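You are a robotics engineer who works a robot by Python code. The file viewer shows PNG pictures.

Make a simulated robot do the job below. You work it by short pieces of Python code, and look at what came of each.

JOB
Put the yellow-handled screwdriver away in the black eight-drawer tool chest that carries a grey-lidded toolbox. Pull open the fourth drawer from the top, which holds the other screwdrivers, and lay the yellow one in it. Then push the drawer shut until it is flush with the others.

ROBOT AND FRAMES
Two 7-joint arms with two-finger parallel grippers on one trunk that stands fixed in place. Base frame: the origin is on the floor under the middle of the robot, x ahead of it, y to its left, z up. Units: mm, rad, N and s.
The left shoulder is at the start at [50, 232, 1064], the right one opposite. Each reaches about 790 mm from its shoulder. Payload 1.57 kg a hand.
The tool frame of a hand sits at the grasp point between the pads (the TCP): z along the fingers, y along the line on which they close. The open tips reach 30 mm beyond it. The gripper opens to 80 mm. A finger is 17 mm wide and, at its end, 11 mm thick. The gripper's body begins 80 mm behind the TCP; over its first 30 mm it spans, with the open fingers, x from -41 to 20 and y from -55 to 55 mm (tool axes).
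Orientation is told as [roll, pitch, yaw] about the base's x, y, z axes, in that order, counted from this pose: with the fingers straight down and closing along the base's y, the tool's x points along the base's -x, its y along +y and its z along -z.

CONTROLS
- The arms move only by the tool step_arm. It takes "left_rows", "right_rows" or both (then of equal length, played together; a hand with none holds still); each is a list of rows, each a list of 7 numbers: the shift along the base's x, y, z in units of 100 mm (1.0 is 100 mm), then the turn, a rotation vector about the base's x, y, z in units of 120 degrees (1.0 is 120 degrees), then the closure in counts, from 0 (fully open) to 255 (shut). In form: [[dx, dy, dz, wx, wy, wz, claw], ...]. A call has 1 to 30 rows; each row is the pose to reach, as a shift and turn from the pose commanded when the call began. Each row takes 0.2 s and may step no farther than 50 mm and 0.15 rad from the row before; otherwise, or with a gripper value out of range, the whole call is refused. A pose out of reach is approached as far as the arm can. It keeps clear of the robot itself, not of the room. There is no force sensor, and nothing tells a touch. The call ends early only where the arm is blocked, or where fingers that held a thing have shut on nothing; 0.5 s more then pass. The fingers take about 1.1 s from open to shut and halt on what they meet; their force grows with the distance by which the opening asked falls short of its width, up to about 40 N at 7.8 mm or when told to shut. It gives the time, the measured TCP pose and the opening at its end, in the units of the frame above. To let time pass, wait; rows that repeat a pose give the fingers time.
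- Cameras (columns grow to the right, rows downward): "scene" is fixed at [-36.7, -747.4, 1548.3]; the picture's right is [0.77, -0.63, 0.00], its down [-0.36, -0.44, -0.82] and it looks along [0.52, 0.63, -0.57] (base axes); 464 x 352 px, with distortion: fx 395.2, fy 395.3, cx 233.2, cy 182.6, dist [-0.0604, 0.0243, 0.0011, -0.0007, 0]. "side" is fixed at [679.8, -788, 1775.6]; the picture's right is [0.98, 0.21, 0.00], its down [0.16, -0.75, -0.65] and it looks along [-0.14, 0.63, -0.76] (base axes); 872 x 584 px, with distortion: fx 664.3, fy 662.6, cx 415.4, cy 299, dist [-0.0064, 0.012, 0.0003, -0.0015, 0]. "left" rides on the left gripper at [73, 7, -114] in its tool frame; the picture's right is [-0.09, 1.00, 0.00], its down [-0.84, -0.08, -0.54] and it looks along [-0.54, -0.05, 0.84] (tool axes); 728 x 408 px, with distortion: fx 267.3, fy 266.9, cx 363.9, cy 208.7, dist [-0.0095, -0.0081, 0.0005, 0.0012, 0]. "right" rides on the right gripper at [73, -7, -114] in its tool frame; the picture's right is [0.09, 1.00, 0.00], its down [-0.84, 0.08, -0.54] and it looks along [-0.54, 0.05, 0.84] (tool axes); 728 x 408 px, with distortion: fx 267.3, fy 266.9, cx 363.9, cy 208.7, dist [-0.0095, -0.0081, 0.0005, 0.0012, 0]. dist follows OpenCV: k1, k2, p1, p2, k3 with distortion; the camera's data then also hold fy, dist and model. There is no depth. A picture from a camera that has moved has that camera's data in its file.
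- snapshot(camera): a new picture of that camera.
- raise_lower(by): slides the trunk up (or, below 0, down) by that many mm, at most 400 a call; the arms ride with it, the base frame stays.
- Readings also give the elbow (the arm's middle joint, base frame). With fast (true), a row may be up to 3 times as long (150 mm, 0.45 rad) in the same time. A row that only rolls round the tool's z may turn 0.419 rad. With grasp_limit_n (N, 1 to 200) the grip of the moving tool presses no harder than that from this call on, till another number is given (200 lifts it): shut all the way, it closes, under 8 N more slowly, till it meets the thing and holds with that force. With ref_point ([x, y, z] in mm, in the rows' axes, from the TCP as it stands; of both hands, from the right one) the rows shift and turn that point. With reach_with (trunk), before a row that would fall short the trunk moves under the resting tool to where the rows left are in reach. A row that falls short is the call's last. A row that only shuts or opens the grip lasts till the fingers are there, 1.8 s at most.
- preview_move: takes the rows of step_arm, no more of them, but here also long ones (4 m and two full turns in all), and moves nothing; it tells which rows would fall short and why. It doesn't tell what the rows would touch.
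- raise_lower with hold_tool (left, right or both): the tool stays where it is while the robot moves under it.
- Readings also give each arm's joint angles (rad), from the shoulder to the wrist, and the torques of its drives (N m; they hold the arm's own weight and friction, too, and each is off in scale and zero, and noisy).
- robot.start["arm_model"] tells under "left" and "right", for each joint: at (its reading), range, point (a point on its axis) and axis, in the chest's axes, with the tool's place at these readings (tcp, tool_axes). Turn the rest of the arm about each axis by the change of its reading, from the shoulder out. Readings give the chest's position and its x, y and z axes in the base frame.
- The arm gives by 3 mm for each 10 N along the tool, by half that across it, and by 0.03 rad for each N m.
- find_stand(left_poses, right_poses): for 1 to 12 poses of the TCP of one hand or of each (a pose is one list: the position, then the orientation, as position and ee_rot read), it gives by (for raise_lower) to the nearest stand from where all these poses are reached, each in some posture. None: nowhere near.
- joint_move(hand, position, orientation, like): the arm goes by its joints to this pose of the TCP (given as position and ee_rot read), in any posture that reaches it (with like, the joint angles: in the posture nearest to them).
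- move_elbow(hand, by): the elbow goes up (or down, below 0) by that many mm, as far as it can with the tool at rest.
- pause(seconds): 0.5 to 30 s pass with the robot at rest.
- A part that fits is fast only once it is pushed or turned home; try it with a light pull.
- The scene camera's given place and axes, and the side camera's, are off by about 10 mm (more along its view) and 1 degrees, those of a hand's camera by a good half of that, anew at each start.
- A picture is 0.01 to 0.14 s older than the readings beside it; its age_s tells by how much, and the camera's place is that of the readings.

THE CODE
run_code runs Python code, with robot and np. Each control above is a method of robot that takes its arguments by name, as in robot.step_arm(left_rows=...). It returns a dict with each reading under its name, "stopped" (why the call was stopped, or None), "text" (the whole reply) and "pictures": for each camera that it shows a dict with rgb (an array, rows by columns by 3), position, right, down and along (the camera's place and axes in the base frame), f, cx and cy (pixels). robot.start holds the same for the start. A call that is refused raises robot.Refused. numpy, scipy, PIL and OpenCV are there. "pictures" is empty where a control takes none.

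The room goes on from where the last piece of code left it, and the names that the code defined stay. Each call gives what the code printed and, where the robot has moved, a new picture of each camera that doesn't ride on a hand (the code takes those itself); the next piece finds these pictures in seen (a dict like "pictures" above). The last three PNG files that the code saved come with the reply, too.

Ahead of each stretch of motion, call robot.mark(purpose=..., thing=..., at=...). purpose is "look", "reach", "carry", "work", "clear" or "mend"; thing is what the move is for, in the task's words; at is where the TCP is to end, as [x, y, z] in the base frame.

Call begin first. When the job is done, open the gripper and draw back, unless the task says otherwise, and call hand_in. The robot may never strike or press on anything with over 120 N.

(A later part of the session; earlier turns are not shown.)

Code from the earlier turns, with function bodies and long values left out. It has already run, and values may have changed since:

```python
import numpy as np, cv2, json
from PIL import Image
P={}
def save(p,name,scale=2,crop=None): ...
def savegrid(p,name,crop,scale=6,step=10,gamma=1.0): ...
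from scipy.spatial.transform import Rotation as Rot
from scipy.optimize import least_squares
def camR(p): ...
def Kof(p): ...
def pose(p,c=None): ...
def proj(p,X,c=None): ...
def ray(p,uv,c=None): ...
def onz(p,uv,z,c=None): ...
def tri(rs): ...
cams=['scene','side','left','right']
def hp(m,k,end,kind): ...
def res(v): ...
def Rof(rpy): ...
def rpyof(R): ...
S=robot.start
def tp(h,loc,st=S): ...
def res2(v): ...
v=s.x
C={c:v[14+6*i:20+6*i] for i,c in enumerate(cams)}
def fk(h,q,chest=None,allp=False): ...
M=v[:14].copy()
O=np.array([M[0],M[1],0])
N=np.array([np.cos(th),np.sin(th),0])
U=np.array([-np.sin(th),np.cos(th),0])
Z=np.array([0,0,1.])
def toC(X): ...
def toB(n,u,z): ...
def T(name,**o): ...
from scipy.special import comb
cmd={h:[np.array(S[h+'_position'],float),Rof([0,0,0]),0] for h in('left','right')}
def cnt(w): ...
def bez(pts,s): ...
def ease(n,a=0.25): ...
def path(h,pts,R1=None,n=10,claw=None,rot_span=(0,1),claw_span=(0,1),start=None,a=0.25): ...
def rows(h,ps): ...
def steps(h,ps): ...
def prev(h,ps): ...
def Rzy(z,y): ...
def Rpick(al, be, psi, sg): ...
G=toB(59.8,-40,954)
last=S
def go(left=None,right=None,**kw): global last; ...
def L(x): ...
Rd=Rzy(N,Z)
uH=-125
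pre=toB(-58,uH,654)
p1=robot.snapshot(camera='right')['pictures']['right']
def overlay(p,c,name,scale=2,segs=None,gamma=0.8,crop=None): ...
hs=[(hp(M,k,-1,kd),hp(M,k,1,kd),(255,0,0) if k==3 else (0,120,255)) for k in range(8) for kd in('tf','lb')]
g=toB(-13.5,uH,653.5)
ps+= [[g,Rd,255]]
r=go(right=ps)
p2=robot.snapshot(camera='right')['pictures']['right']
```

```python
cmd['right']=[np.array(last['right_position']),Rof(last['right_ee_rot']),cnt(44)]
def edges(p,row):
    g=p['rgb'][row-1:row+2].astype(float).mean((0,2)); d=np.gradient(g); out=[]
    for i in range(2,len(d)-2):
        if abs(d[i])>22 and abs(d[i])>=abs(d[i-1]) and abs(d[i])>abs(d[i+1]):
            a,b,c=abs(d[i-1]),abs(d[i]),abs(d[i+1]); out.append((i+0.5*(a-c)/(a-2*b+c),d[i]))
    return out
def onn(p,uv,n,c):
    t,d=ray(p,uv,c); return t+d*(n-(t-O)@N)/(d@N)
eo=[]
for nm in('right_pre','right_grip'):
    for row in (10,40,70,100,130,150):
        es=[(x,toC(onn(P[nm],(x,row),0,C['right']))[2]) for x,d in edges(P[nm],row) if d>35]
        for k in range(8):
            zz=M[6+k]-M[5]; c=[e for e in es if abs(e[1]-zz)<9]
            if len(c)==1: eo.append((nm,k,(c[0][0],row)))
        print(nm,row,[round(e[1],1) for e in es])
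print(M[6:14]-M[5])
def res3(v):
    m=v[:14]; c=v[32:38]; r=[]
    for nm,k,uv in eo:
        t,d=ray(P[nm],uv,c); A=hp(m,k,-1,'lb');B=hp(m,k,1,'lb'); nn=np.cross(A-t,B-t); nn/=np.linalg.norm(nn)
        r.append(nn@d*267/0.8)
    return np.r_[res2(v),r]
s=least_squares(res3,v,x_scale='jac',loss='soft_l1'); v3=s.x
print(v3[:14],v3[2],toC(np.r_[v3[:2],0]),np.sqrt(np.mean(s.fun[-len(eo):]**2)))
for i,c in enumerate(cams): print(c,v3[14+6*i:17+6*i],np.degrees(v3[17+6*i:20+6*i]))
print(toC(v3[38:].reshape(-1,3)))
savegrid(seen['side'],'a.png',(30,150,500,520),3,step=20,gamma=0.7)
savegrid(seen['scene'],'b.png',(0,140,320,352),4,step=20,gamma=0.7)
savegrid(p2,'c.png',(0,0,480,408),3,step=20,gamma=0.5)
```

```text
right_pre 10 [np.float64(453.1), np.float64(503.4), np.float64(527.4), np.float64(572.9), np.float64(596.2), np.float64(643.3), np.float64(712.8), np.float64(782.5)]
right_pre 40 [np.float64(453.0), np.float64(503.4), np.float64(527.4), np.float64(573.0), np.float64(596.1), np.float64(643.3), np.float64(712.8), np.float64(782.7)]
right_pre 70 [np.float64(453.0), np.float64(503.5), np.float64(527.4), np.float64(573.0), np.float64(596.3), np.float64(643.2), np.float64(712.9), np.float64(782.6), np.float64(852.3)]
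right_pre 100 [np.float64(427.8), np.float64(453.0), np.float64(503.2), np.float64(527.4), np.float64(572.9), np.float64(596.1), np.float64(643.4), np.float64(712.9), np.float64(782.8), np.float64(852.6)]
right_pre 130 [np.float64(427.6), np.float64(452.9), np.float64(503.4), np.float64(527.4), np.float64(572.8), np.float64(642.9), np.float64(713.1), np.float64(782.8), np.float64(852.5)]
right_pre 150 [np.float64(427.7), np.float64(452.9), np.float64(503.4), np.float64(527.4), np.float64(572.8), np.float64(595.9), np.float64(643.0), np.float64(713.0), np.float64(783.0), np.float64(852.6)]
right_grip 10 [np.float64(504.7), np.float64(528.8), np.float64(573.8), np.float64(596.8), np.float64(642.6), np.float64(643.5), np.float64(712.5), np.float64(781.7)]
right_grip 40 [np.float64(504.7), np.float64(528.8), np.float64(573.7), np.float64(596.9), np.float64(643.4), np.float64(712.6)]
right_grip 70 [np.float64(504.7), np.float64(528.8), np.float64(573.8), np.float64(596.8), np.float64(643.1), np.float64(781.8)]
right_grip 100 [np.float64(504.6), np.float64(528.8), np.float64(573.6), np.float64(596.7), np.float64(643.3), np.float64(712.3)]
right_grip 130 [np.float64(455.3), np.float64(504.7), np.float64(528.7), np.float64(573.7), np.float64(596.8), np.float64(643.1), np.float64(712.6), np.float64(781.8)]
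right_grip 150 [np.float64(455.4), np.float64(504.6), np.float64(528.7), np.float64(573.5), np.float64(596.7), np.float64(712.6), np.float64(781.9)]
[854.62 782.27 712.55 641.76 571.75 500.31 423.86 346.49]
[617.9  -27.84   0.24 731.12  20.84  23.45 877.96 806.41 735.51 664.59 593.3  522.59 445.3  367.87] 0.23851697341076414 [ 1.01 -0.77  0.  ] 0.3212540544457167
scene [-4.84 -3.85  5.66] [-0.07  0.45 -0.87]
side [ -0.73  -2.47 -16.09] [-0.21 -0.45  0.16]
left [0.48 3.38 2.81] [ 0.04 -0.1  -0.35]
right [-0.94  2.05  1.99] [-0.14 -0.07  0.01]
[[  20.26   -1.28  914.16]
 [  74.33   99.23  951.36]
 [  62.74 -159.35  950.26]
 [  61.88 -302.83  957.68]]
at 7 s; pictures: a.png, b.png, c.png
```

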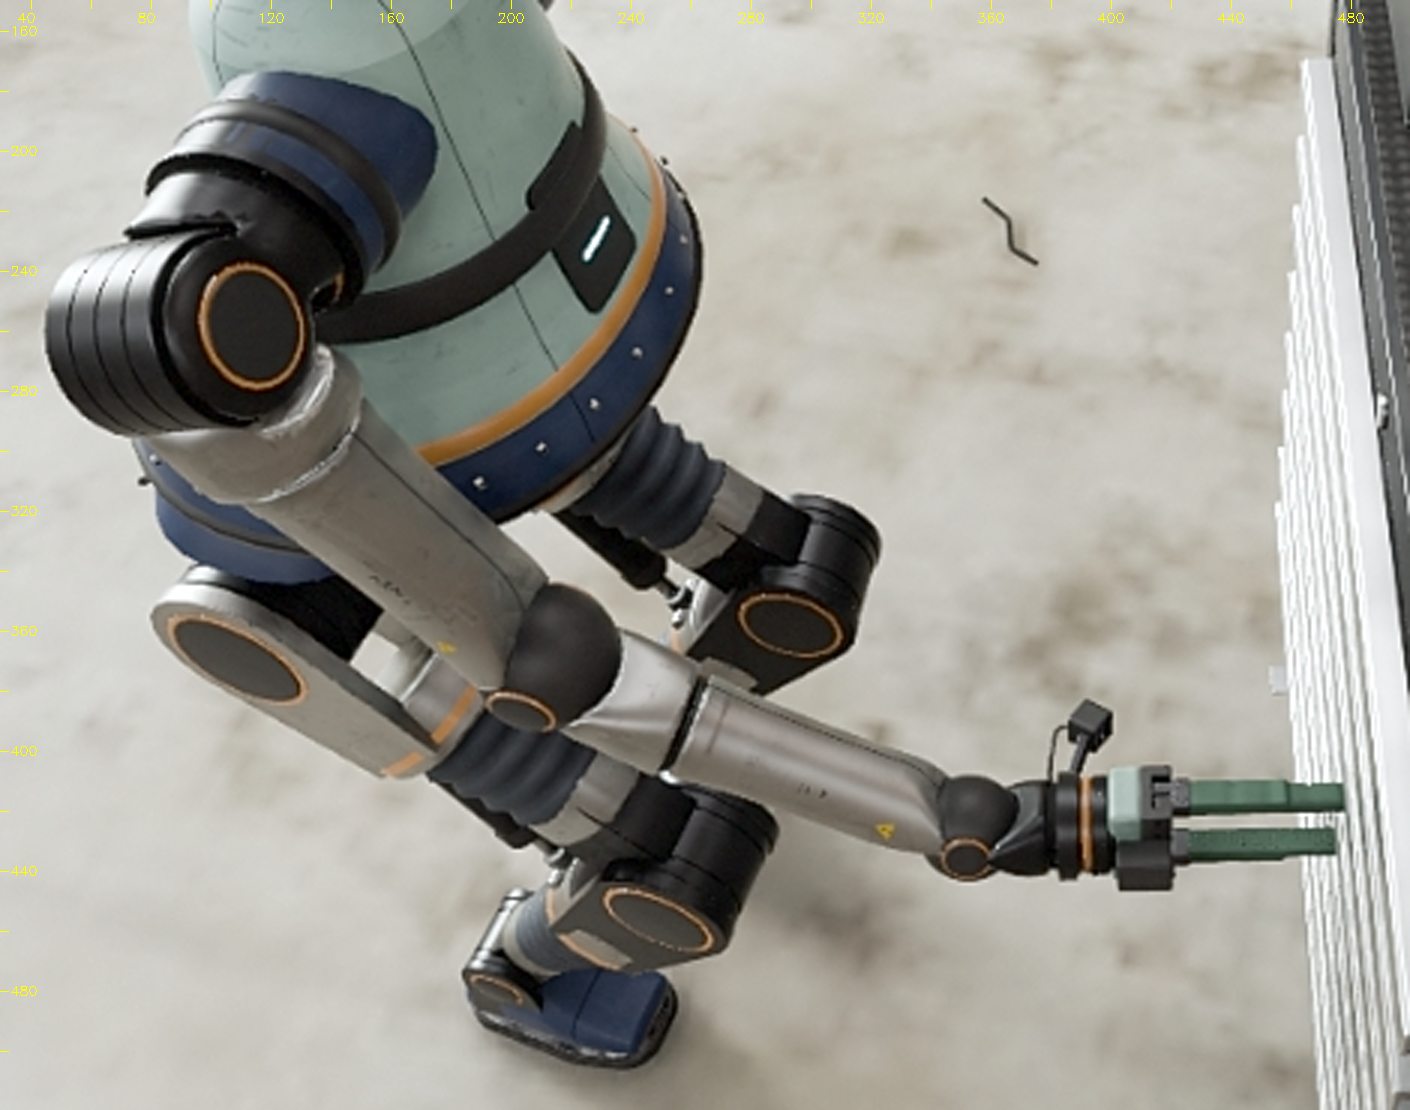

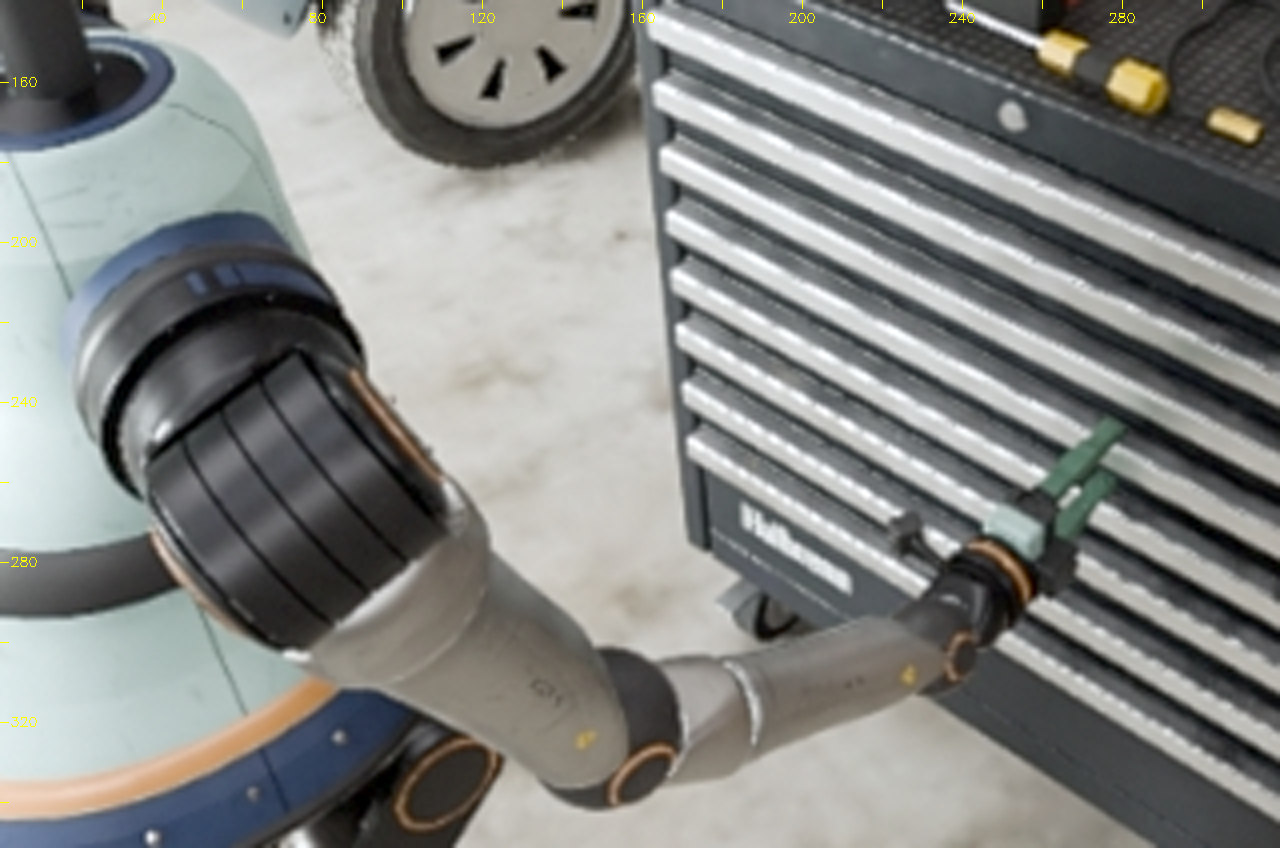

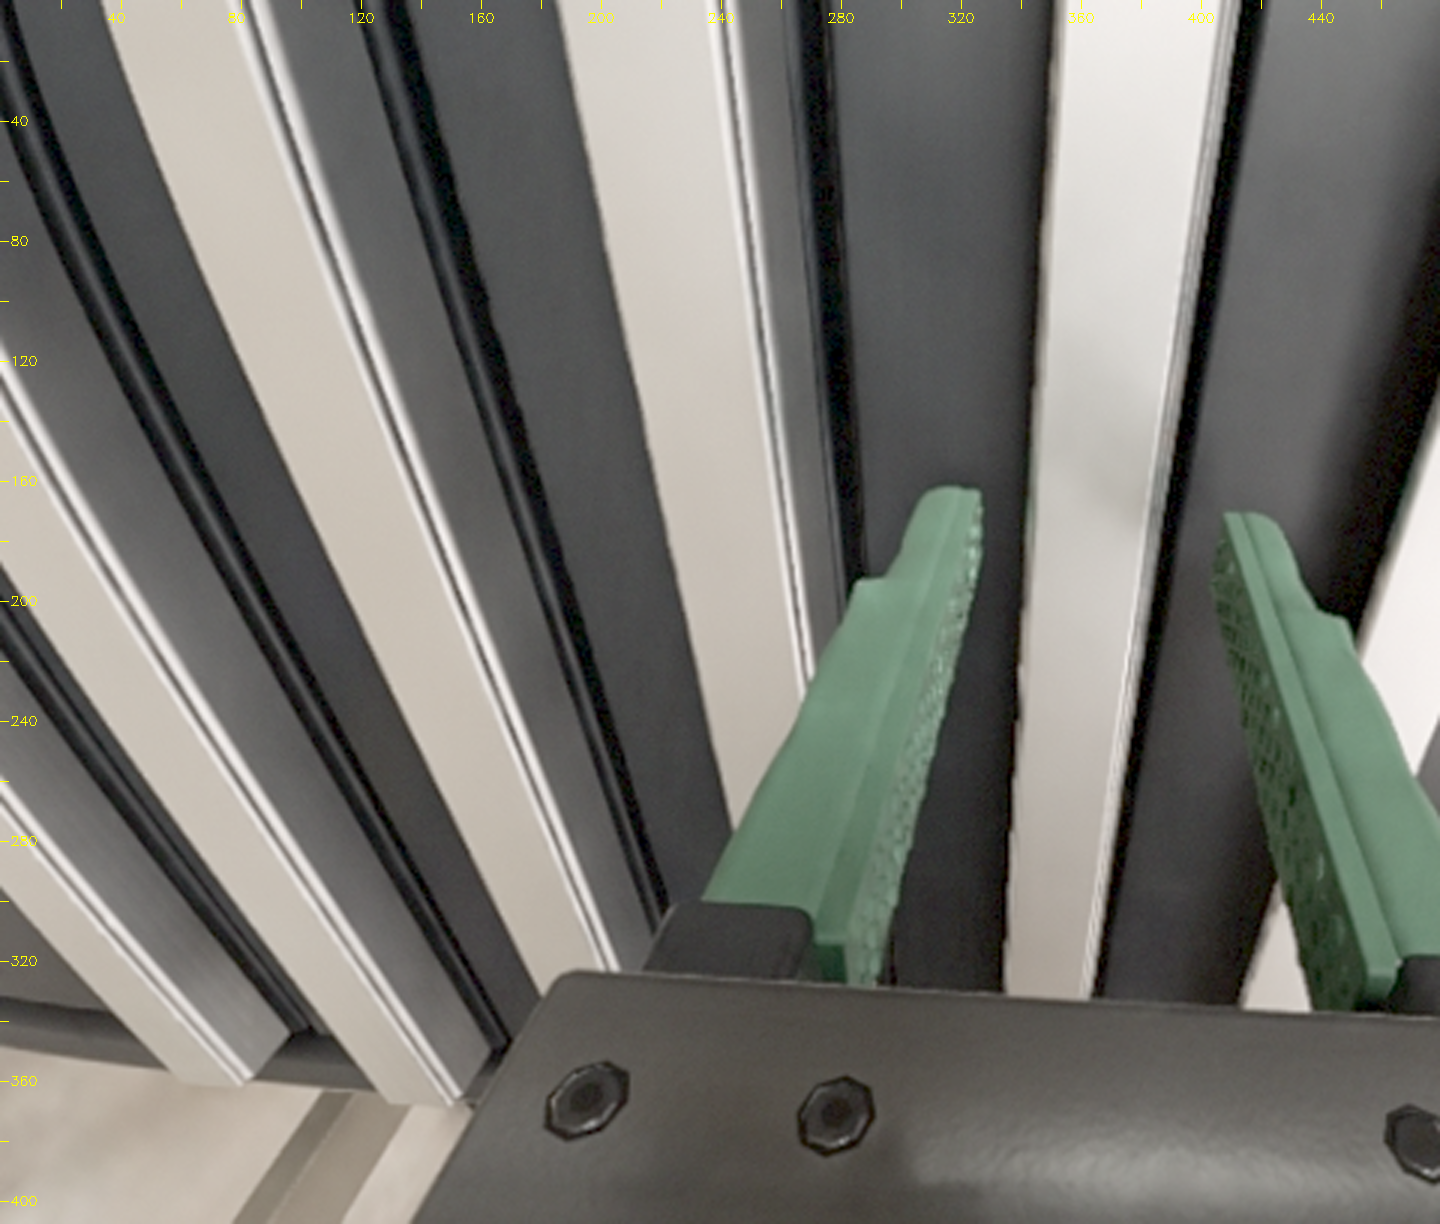

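```python
for u in (-124,-160,-190):
    ps=path('right',[toB(-12,u,654)],n=4); ps2=path('right',[toB(-250,u,654)],n=12,start=ps[-1])
    print(u); prev('right',ps); prev('right',ps+ps2)
# skirt rim from the side picture
for z in (780,820,860):
    X=np.array([onz(seen['side'],uv,z,C['side']) for uv in [(255,210),(263,232),(262,255),(252,280),(232,304),(200,323)]])
    A=np.c_[2*X[:,:2],np.ones(len(X))]; sol=np.linalg.lstsq(A,(X[:,:2]**2).sum(1),rcond=None)[0]; print(z,sol[:2],np.sqrt(sol[2]+sol[:2]@sol[:2]),np.hypot(X[:,0],X[:,1]))
print(fk('right',last['right_joint angles'],allp=True))
```

```text
-124
right [4.26 0.  ] every row is in reach
right [25.11  0.  ] every row is in reach
-160
right [12.24  0.  ] every row is in reach
right [25.11  0.  ] every row is in reach
-190
right [21.39  0.  ] every row is in reach
right [25.11  0.  ] every row is in reach
780 [-84.27  37.9 ] 238.54798353705436 [226.78 194.08 169.4  153.97 149.61 149.71]
820 [-53.9    4.84] 229.06557914794294 [201.49 184.26 175.68 175.65 181.61 185.29]
860 [-23.54 -28.22] 219.58317475879798 [184.63 184.44 190.66 202.29 215.   220.88]
(array([ 621.33, -152.82,  654.28]), array([[-0.24,  0.  ,  0.97],
       [ 0.97, -0.  ,  0.24],
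       [ 0.  ,  1.  , -0.  ]]), array([[  49.9 , -167.  , 1063.6 ],
       [  49.9 , -231.4 , 1063.6 ],
       [  79.67, -227.19,  980.49],
       [ 167.88, -217.09,  793.42],
       [ 241.95, -212.21,  736.72],
       [ 417.31, -202.6 ,  654.82],
       [ 470.74, -189.56,  654.68]]))
at 7 s; pictures: scene, side
```

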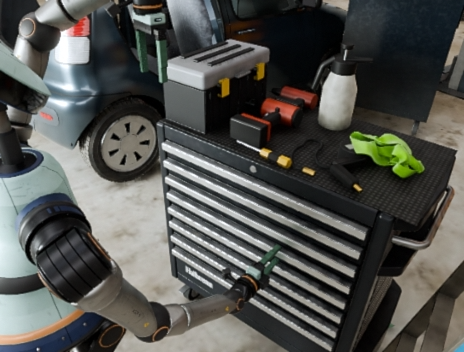

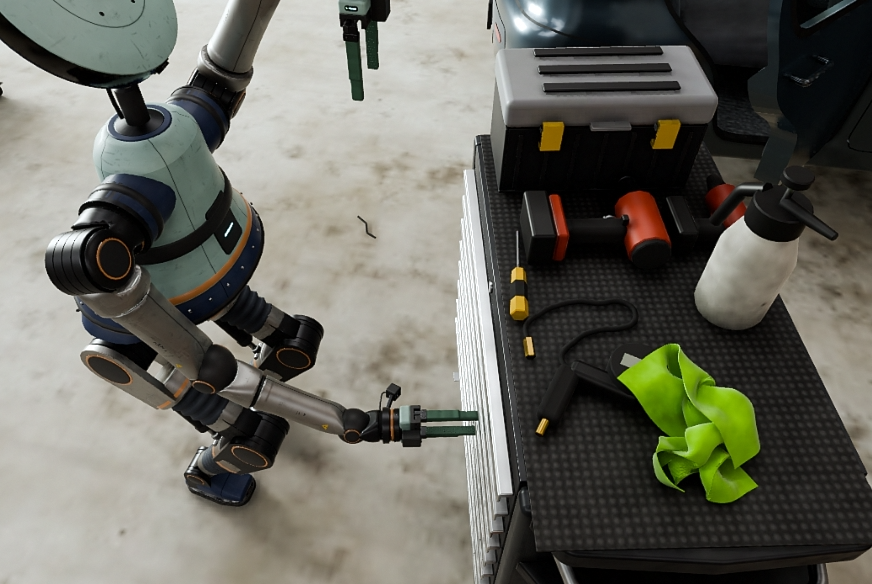

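```python
C3={c:v3[14+6*i:20+6*i] for i,c in enumerate(cams)}
uH=-175
g=toB(-12,uH,654)
robot.mark(purpose='reach',thing='handle of the fourth drawer',at=L(g))
ps=path('right',[toB(-22,-165,654),g],Rd,n=5)
ps+= [[g,Rd,255]]
r=go(right=ps)
p2=robot.snapshot(camera='right')['pictures']['right']; P['right_grip2']=p2; st_grip=last
overlay(p2,C3['right'],'a.png',2,hs)
```

```text
time_s: 9.5
left_position: [400.7, 93.8, 1242.2]
left_ee_rot: [-0.002, 0.0, 0.001]
left_width: 80.1
left_joint angles: [2.628, 0.119, -2.094, 0.885, 2.587, -2.011, 0.714]
left_joint torques: [9.69, 1.18, 1.62, -4.27, 0.02, 0.01, 0.16]
left_elbow: [205.5, 249.1, 1316.0]
right_position: [646.6, -202.3, 653.7]
right_ee_rot: [1.567, 0.0, -1.331]
right_width: 26.0
right_joint angles: [0.485, 0.044, -0.031, 0.562, -0.433, 0.579, 1.995]
right_joint torques: [19.82, 0.03, 0.43, 7.84, 0.24, 1.75, -0.07]
right_elbow: [205.3, -244.4, 812.9]
right joints allow a turn about the tool's z of: [1.222, -3.491]
trunk travel left (down, up): [-233.0, 210.0]
chest position: [0.2, 0.5, 1063.6]
chest axes: [[1.0, 0.0, -0.0005], [0.0, 1.0, 0.0003], [0.0005, -0.0003, 1.0]]
stopped None
left chest frame [-181.36  168.69 1242.2 ] err [ 0.4 -0.2 -0.1] [-2. -0.  1.]
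right chest frame [ -12.28 -177.07  653.7 ] err [ 0.22 -2.08 -0.3 ] [-1.  4.  2.]
at 10 s; pictures: scene, side, a.png
```

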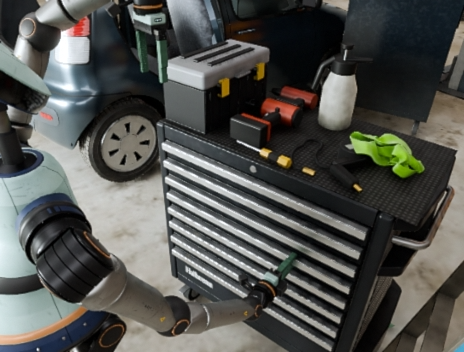

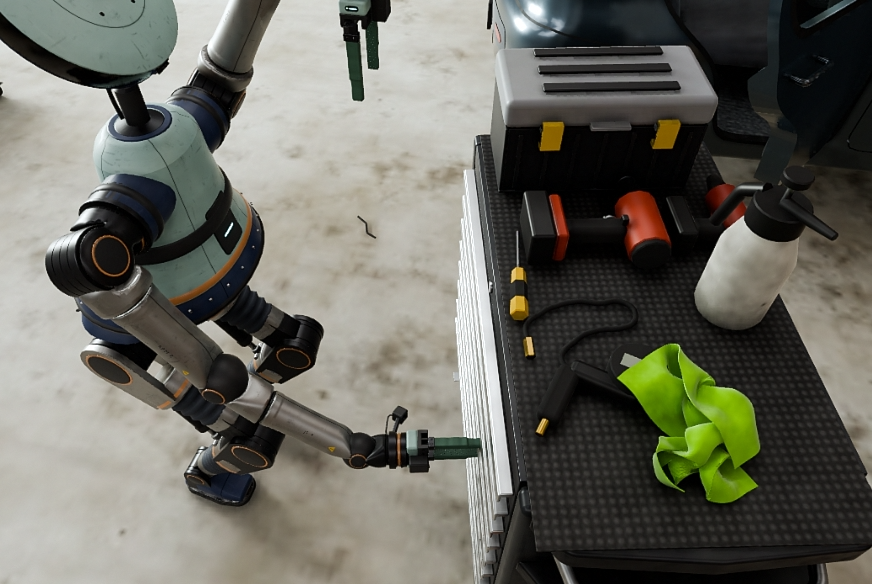

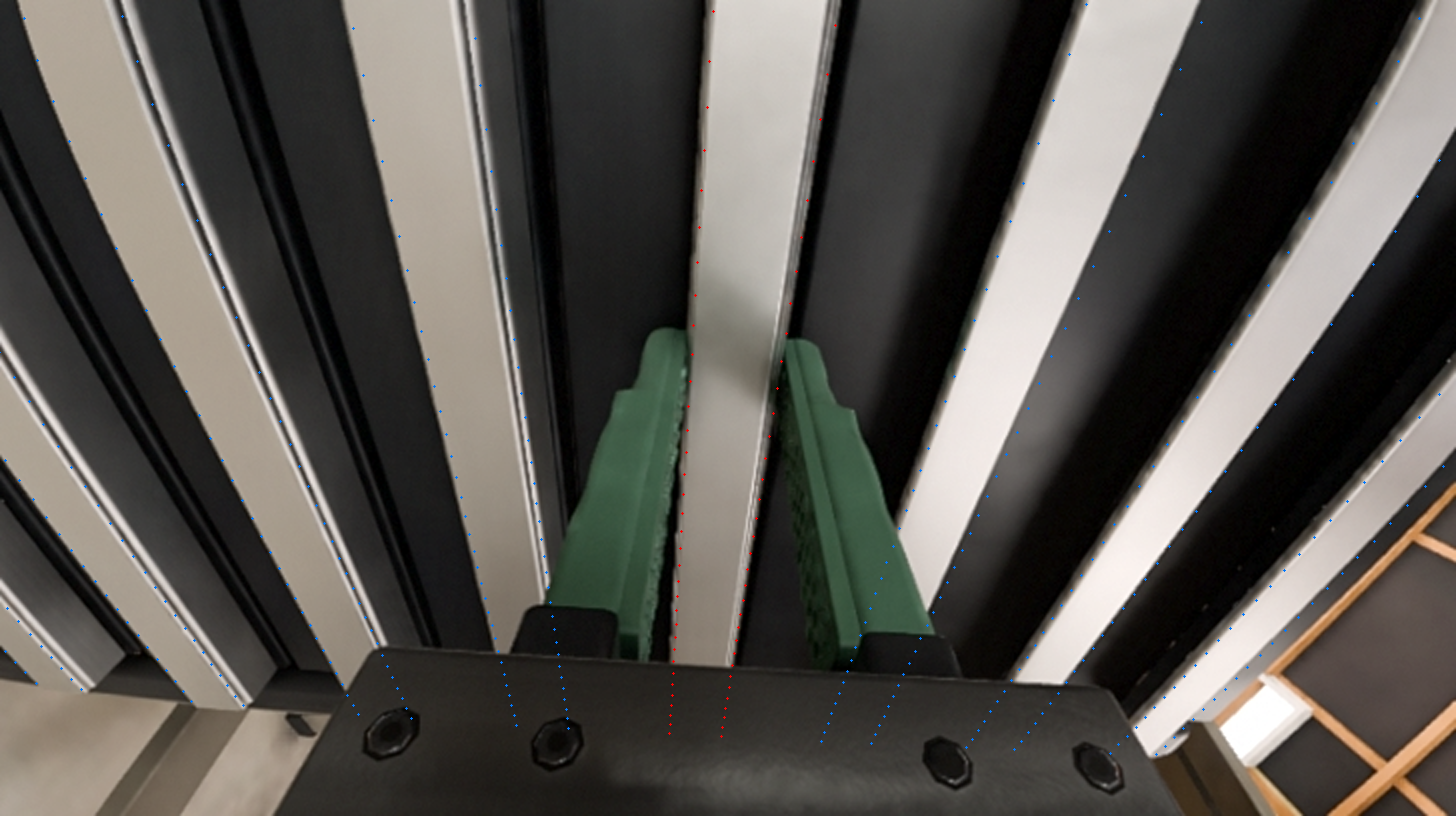

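```python
uH=-176.5
e=toB(-242,uH,654)
robot.mark(purpose='work',thing='fourth drawer, pulled open',at=L(e))
ps=path('right',[e],Rd,n=16,a=0.4)
print([round(toC(p[0])[0]) for p in ps])
r=go(right=ps)
p3=robot.snapshot(camera='right')['pictures']['right']; P['right_open']=p3
p4=robot.snapshot(camera='left')['pictures']['left']; P['left_open']=p4
save(p3,'a.png',2); save(p4,'b.png',2)
```

```text
[-15, -22, -32, -46, -63, -84, -105, -127, -149, -170, -191, -208, -222, -232, -239, -242]
time_s: 13.0
left_position: [400.8, 93.9, 1242.1]
left_ee_rot: [-0.002, 0.0, 0.001]
left_width: 80.1
left_joint angles: [2.627, 0.119, -2.094, 0.885, 2.587, -2.011, 0.714]
left_joint torques: [9.87, 1.73, 1.84, -4.11, 0.04, 0.03, 0.11]
left_elbow: [204.8, 248.5, 1314.3]
right_position: [423.2, -255.6, 653.3]
right_ee_rot: [1.569, -0.001, -1.333]
right_width: 26.0
right_joint angles: [-0.36, 0.202, 0.019, 1.504, -0.384, 0.496, 2.112]
right_joint torques: [4.44, 3.79, 3.3, 9.11, 0.65, 1.66, 0.01]
right_elbow: [-30.0, -290.2, 786.9]
right joints allow a turn about the tool's z of: [1.92, -1.745]
trunk travel left (down, up): [-233.0, 210.0]
chest position: [0.3, 0.6, 1063.5]
chest axes: [[1.0, 0.0, -0.0005], [0.0, 1.0, 0.0002], [0.0005, -0.0002, 1.0]]
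stopped None
left chest frame [-181.24  168.76 1242.1 ] err [ 0.5 -0.1 -0.2] [-2. -0.  1.]
right chest frame [-241.94 -176.15  653.3 ] err [-0.03  0.35 -0.7 ] [-1.  2. -0.]
at 13 s; pictures: scene, side, a.png, b.png
```

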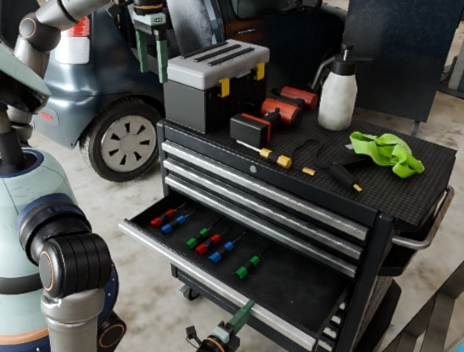

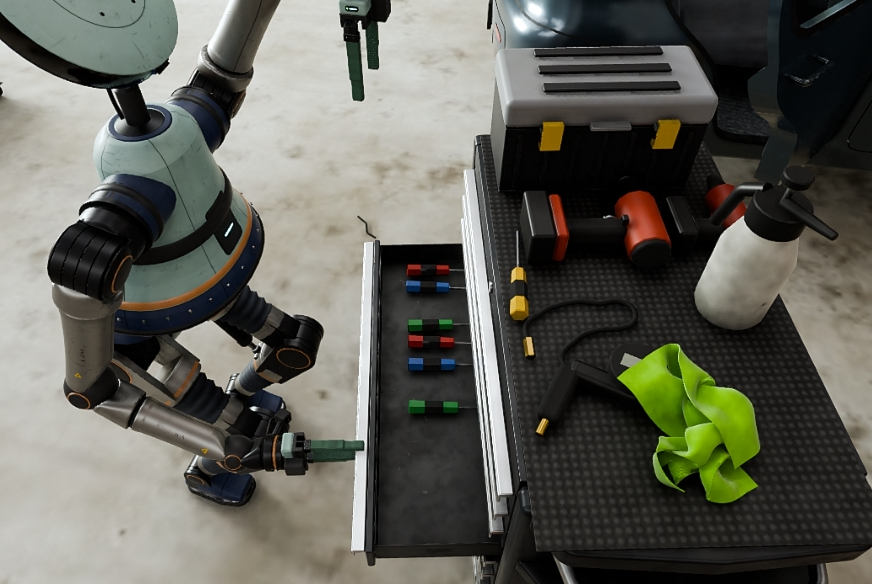

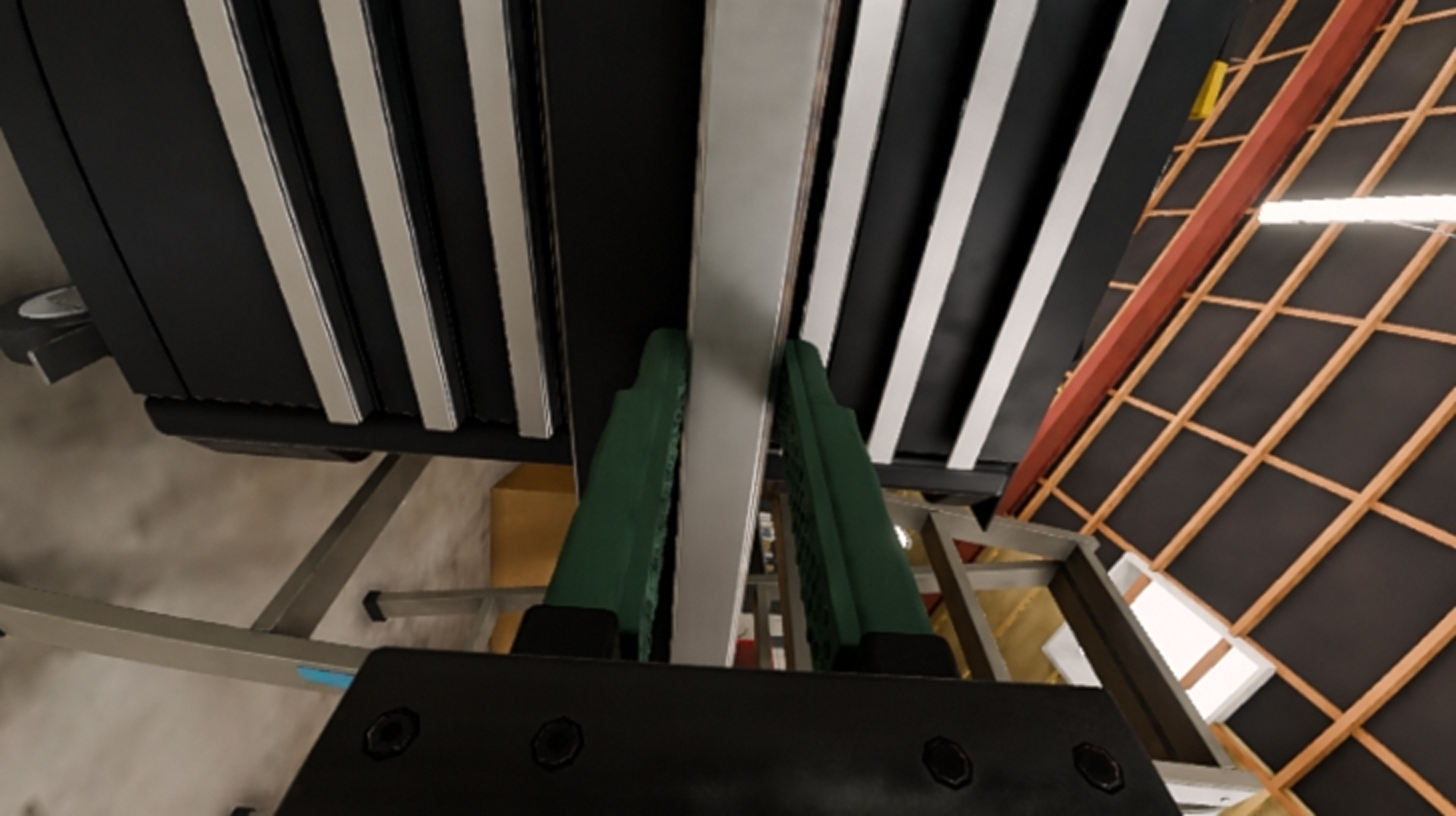

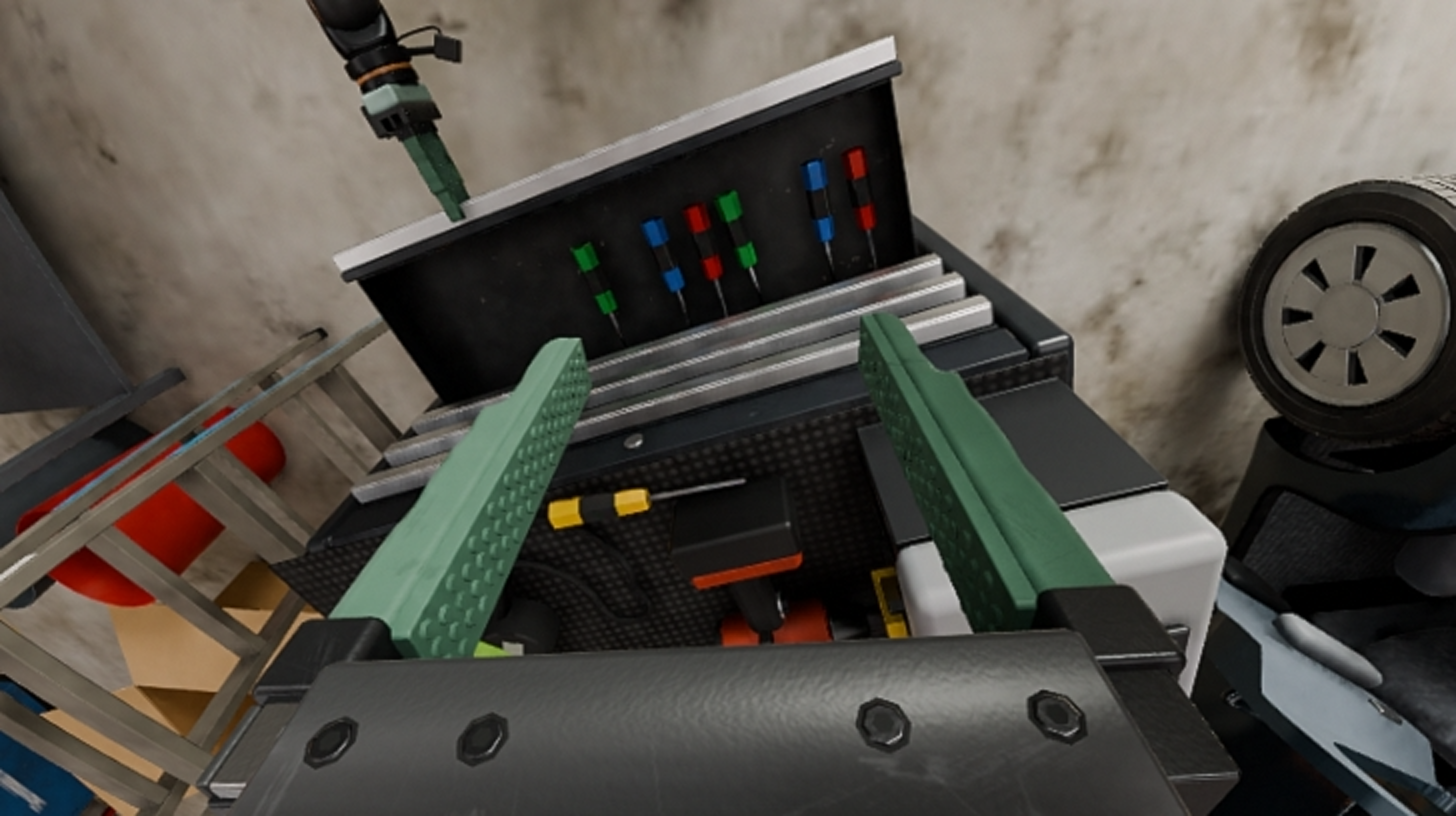

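```python
P['scene_open']=seen['scene']; P['side_open']=seen['side']; st_open=last
savegrid(P['side_open'],'a.png',(340,340,520,575),5,step=10,gamma=0.45)
savegrid(P['scene_open'],'b.png',(110,180,370,352),5,step=10,gamma=0.45)
savegrid(P['left_open'],'c.png',(155,10,475,215),4,step=10,gamma=0.45)
```

```text
at 13 s; pictures: a.png, b.png, c.png
```

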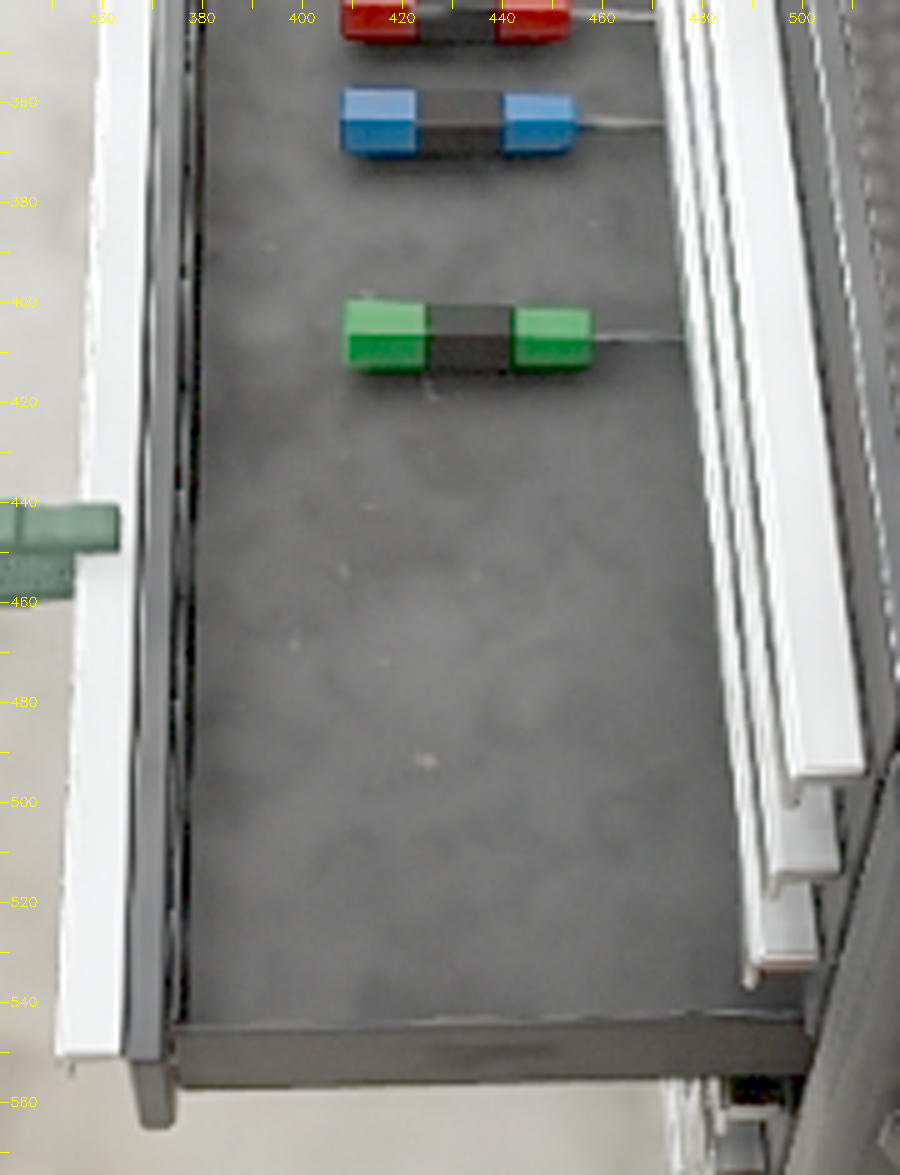

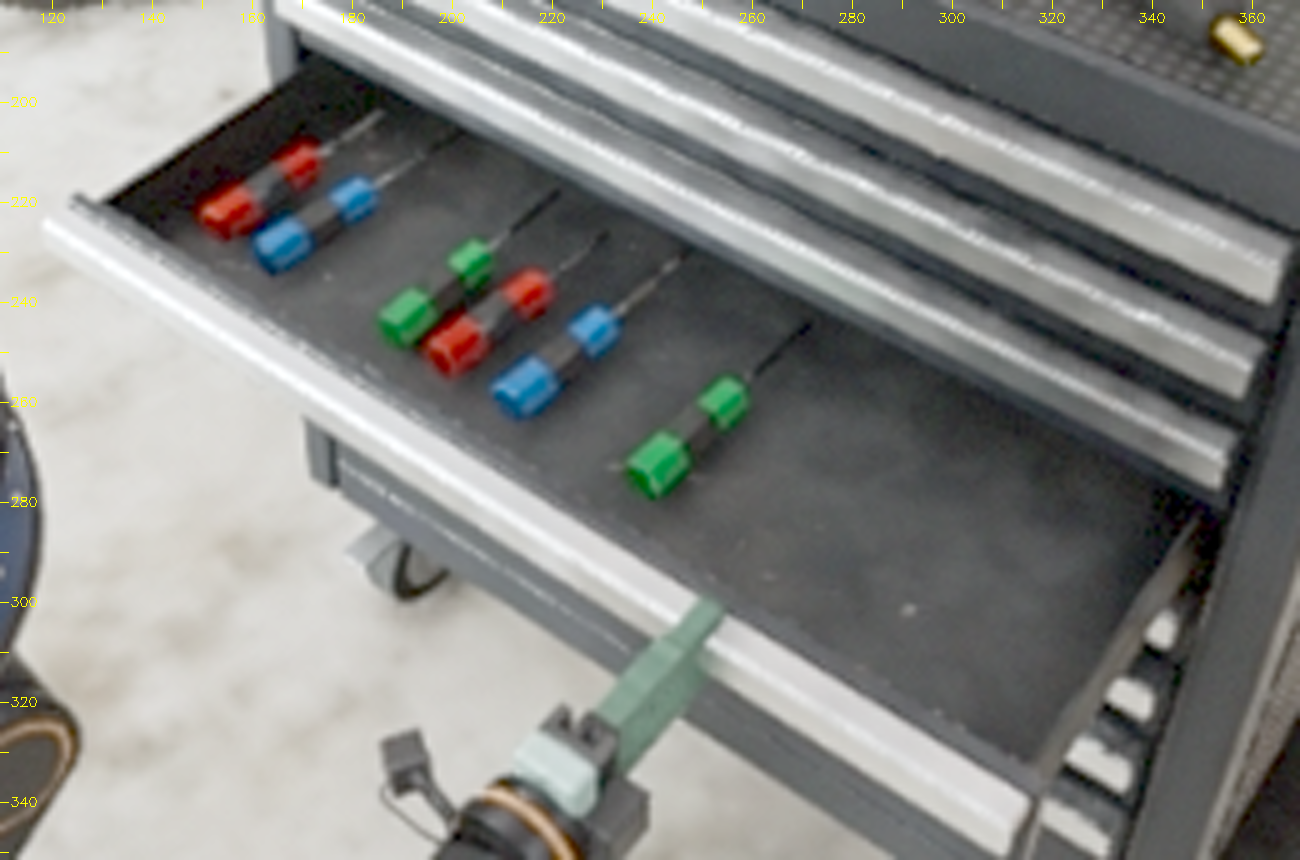

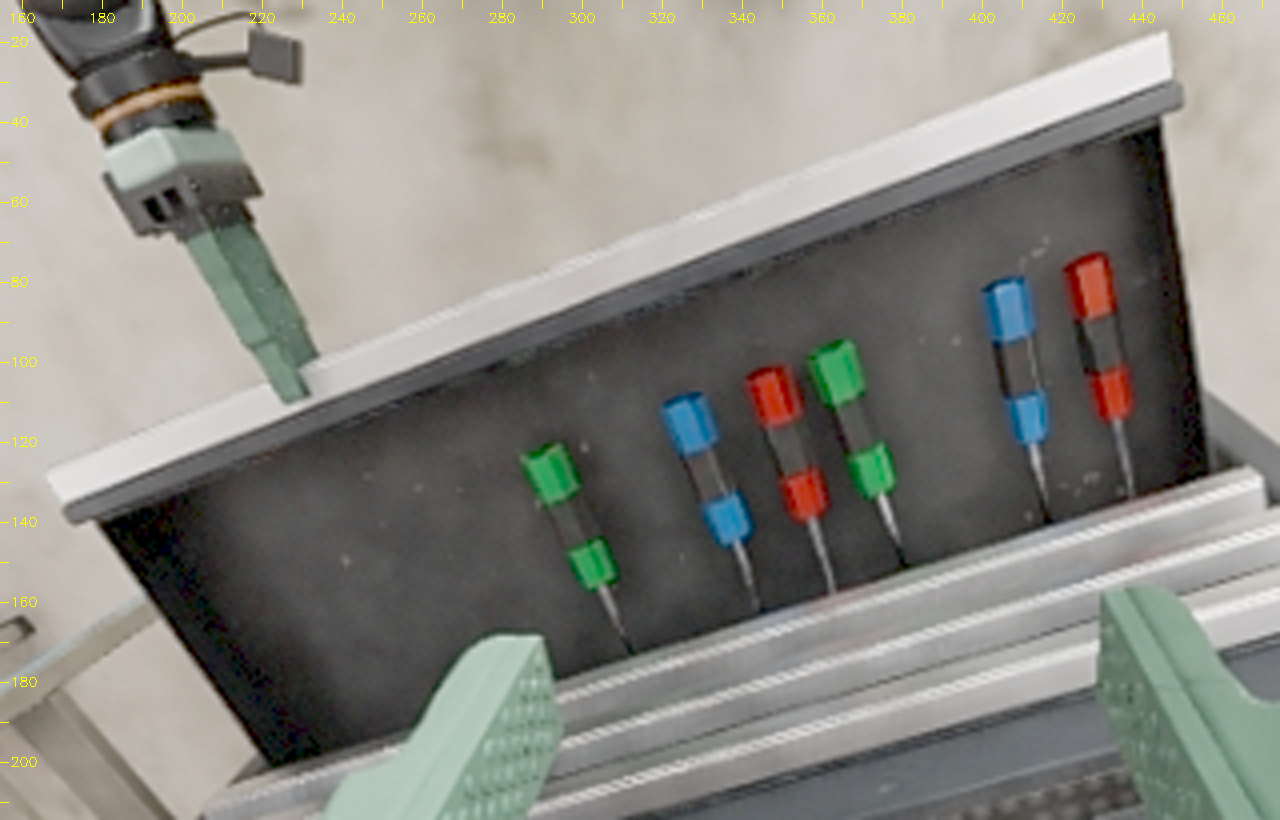

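```python
def T2(name,**o):
    X,e=tri([ray(P[c],uv,C3[c.split('_')[0]]) for c,uv in o.items()]); print(name,toC(X),np.round(e,1)); return X
T2('speck',side_open=(424.8,491.6),scene_open=(291.2,301.5),left_open=(241.2,149.7))
T2('speck2',side_open=(412.8,398.5),scene_open=(232.2,273),left_open=(300.7,121.2))
T2('green neck',side_open=(458,407.2),scene_open=(257,257),left_open=(304.5,154.7))
T2('green mid',side_open=(433.7,407.2),scene_open=(247.8,265.5),left_open=(297.5,139.3))
T2('blue mid',side_open=(431.3,364),scene_open=(221.5,251.3),left_open=(332,127.5))
T2('handle tf right',side_open=(351,550.5),scene_open=(313.2,343),left_open=(166.3,128.5))
T2('front top inner',side_open=(371.8,551.3),left_open=(172,140.3))
T2('side top',side_open=(375,544.8),left_open=(179.5,139.3),scene_open=(316,333.5))
print(toC(onz(P['side_open'],(378,500),606,C3['side'])))
T2('butt',side=(519,315.3),scene=(288.7,163),left=(274,256.5),right=(403.5,258))
T2('black mid',side=(518.3,292),scene=(274,156.3),left=(298.7,253),right=(433,257.7))
T2('neck',side=(517.3,270),scene=(260.5,151),left=(324.7,248.5))
T2('tip',side=(516.7,230.3),scene=(236.3,140.6),left=(372.3,240),right=(512.5,253.3))
T2('tbox bottom corner',side=(498.5,191),right=(579,235.5),left=(429,213.5))
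savegrid(P['right'],'a.png',(350,235,530,295),8,step=5,gamma=0.6)
savegrid(P['scene_open'],'b.png',(195,105,330,185),10,step=5,gamma=0.6)
```

```text
speck [-100.93 -240.85  611.82] [1.8 1.7 1.2]
speck2 [-119.65  -39.33  612.98] [1.7 1.7 1. ]
green neck [-29.15 -68.5  625.44] [2.7 3.5 3.6]
green mid [-77.65 -67.12 626.13] [3.  3.5 2.9]
blue mid [-78.44  37.28 626.3 ] [2.2 2.5 1.8]
handle tf right [-225.34 -366.13  669.32] [2.8 4.1 3.2]
front top inner [-194.25 -370.36  668.28] [1.9 1.9]
side top [-188.56 -356.59  661.15] [0.9 2.8 2. ]
[-187.08 -254.07  606.  ]
butt [  51.98 -101.44  956.79] [2.2 1.5 2.6 0.6]
black mid [ 58.28 -49.16 956.18] [2.1 1.6 1.8 1.3]
neck [ 64.65   2.58 952.56] [1.1 1.  0.3]
tip [ 74.68  99.22 951.  ] [0.6 0.8 0.2 0.9]
tbox bottom corner [ 54.65 216.16 943.4 ] [0.5 0.9 0.9]
at 13 s; pictures: a.png, b.png
```

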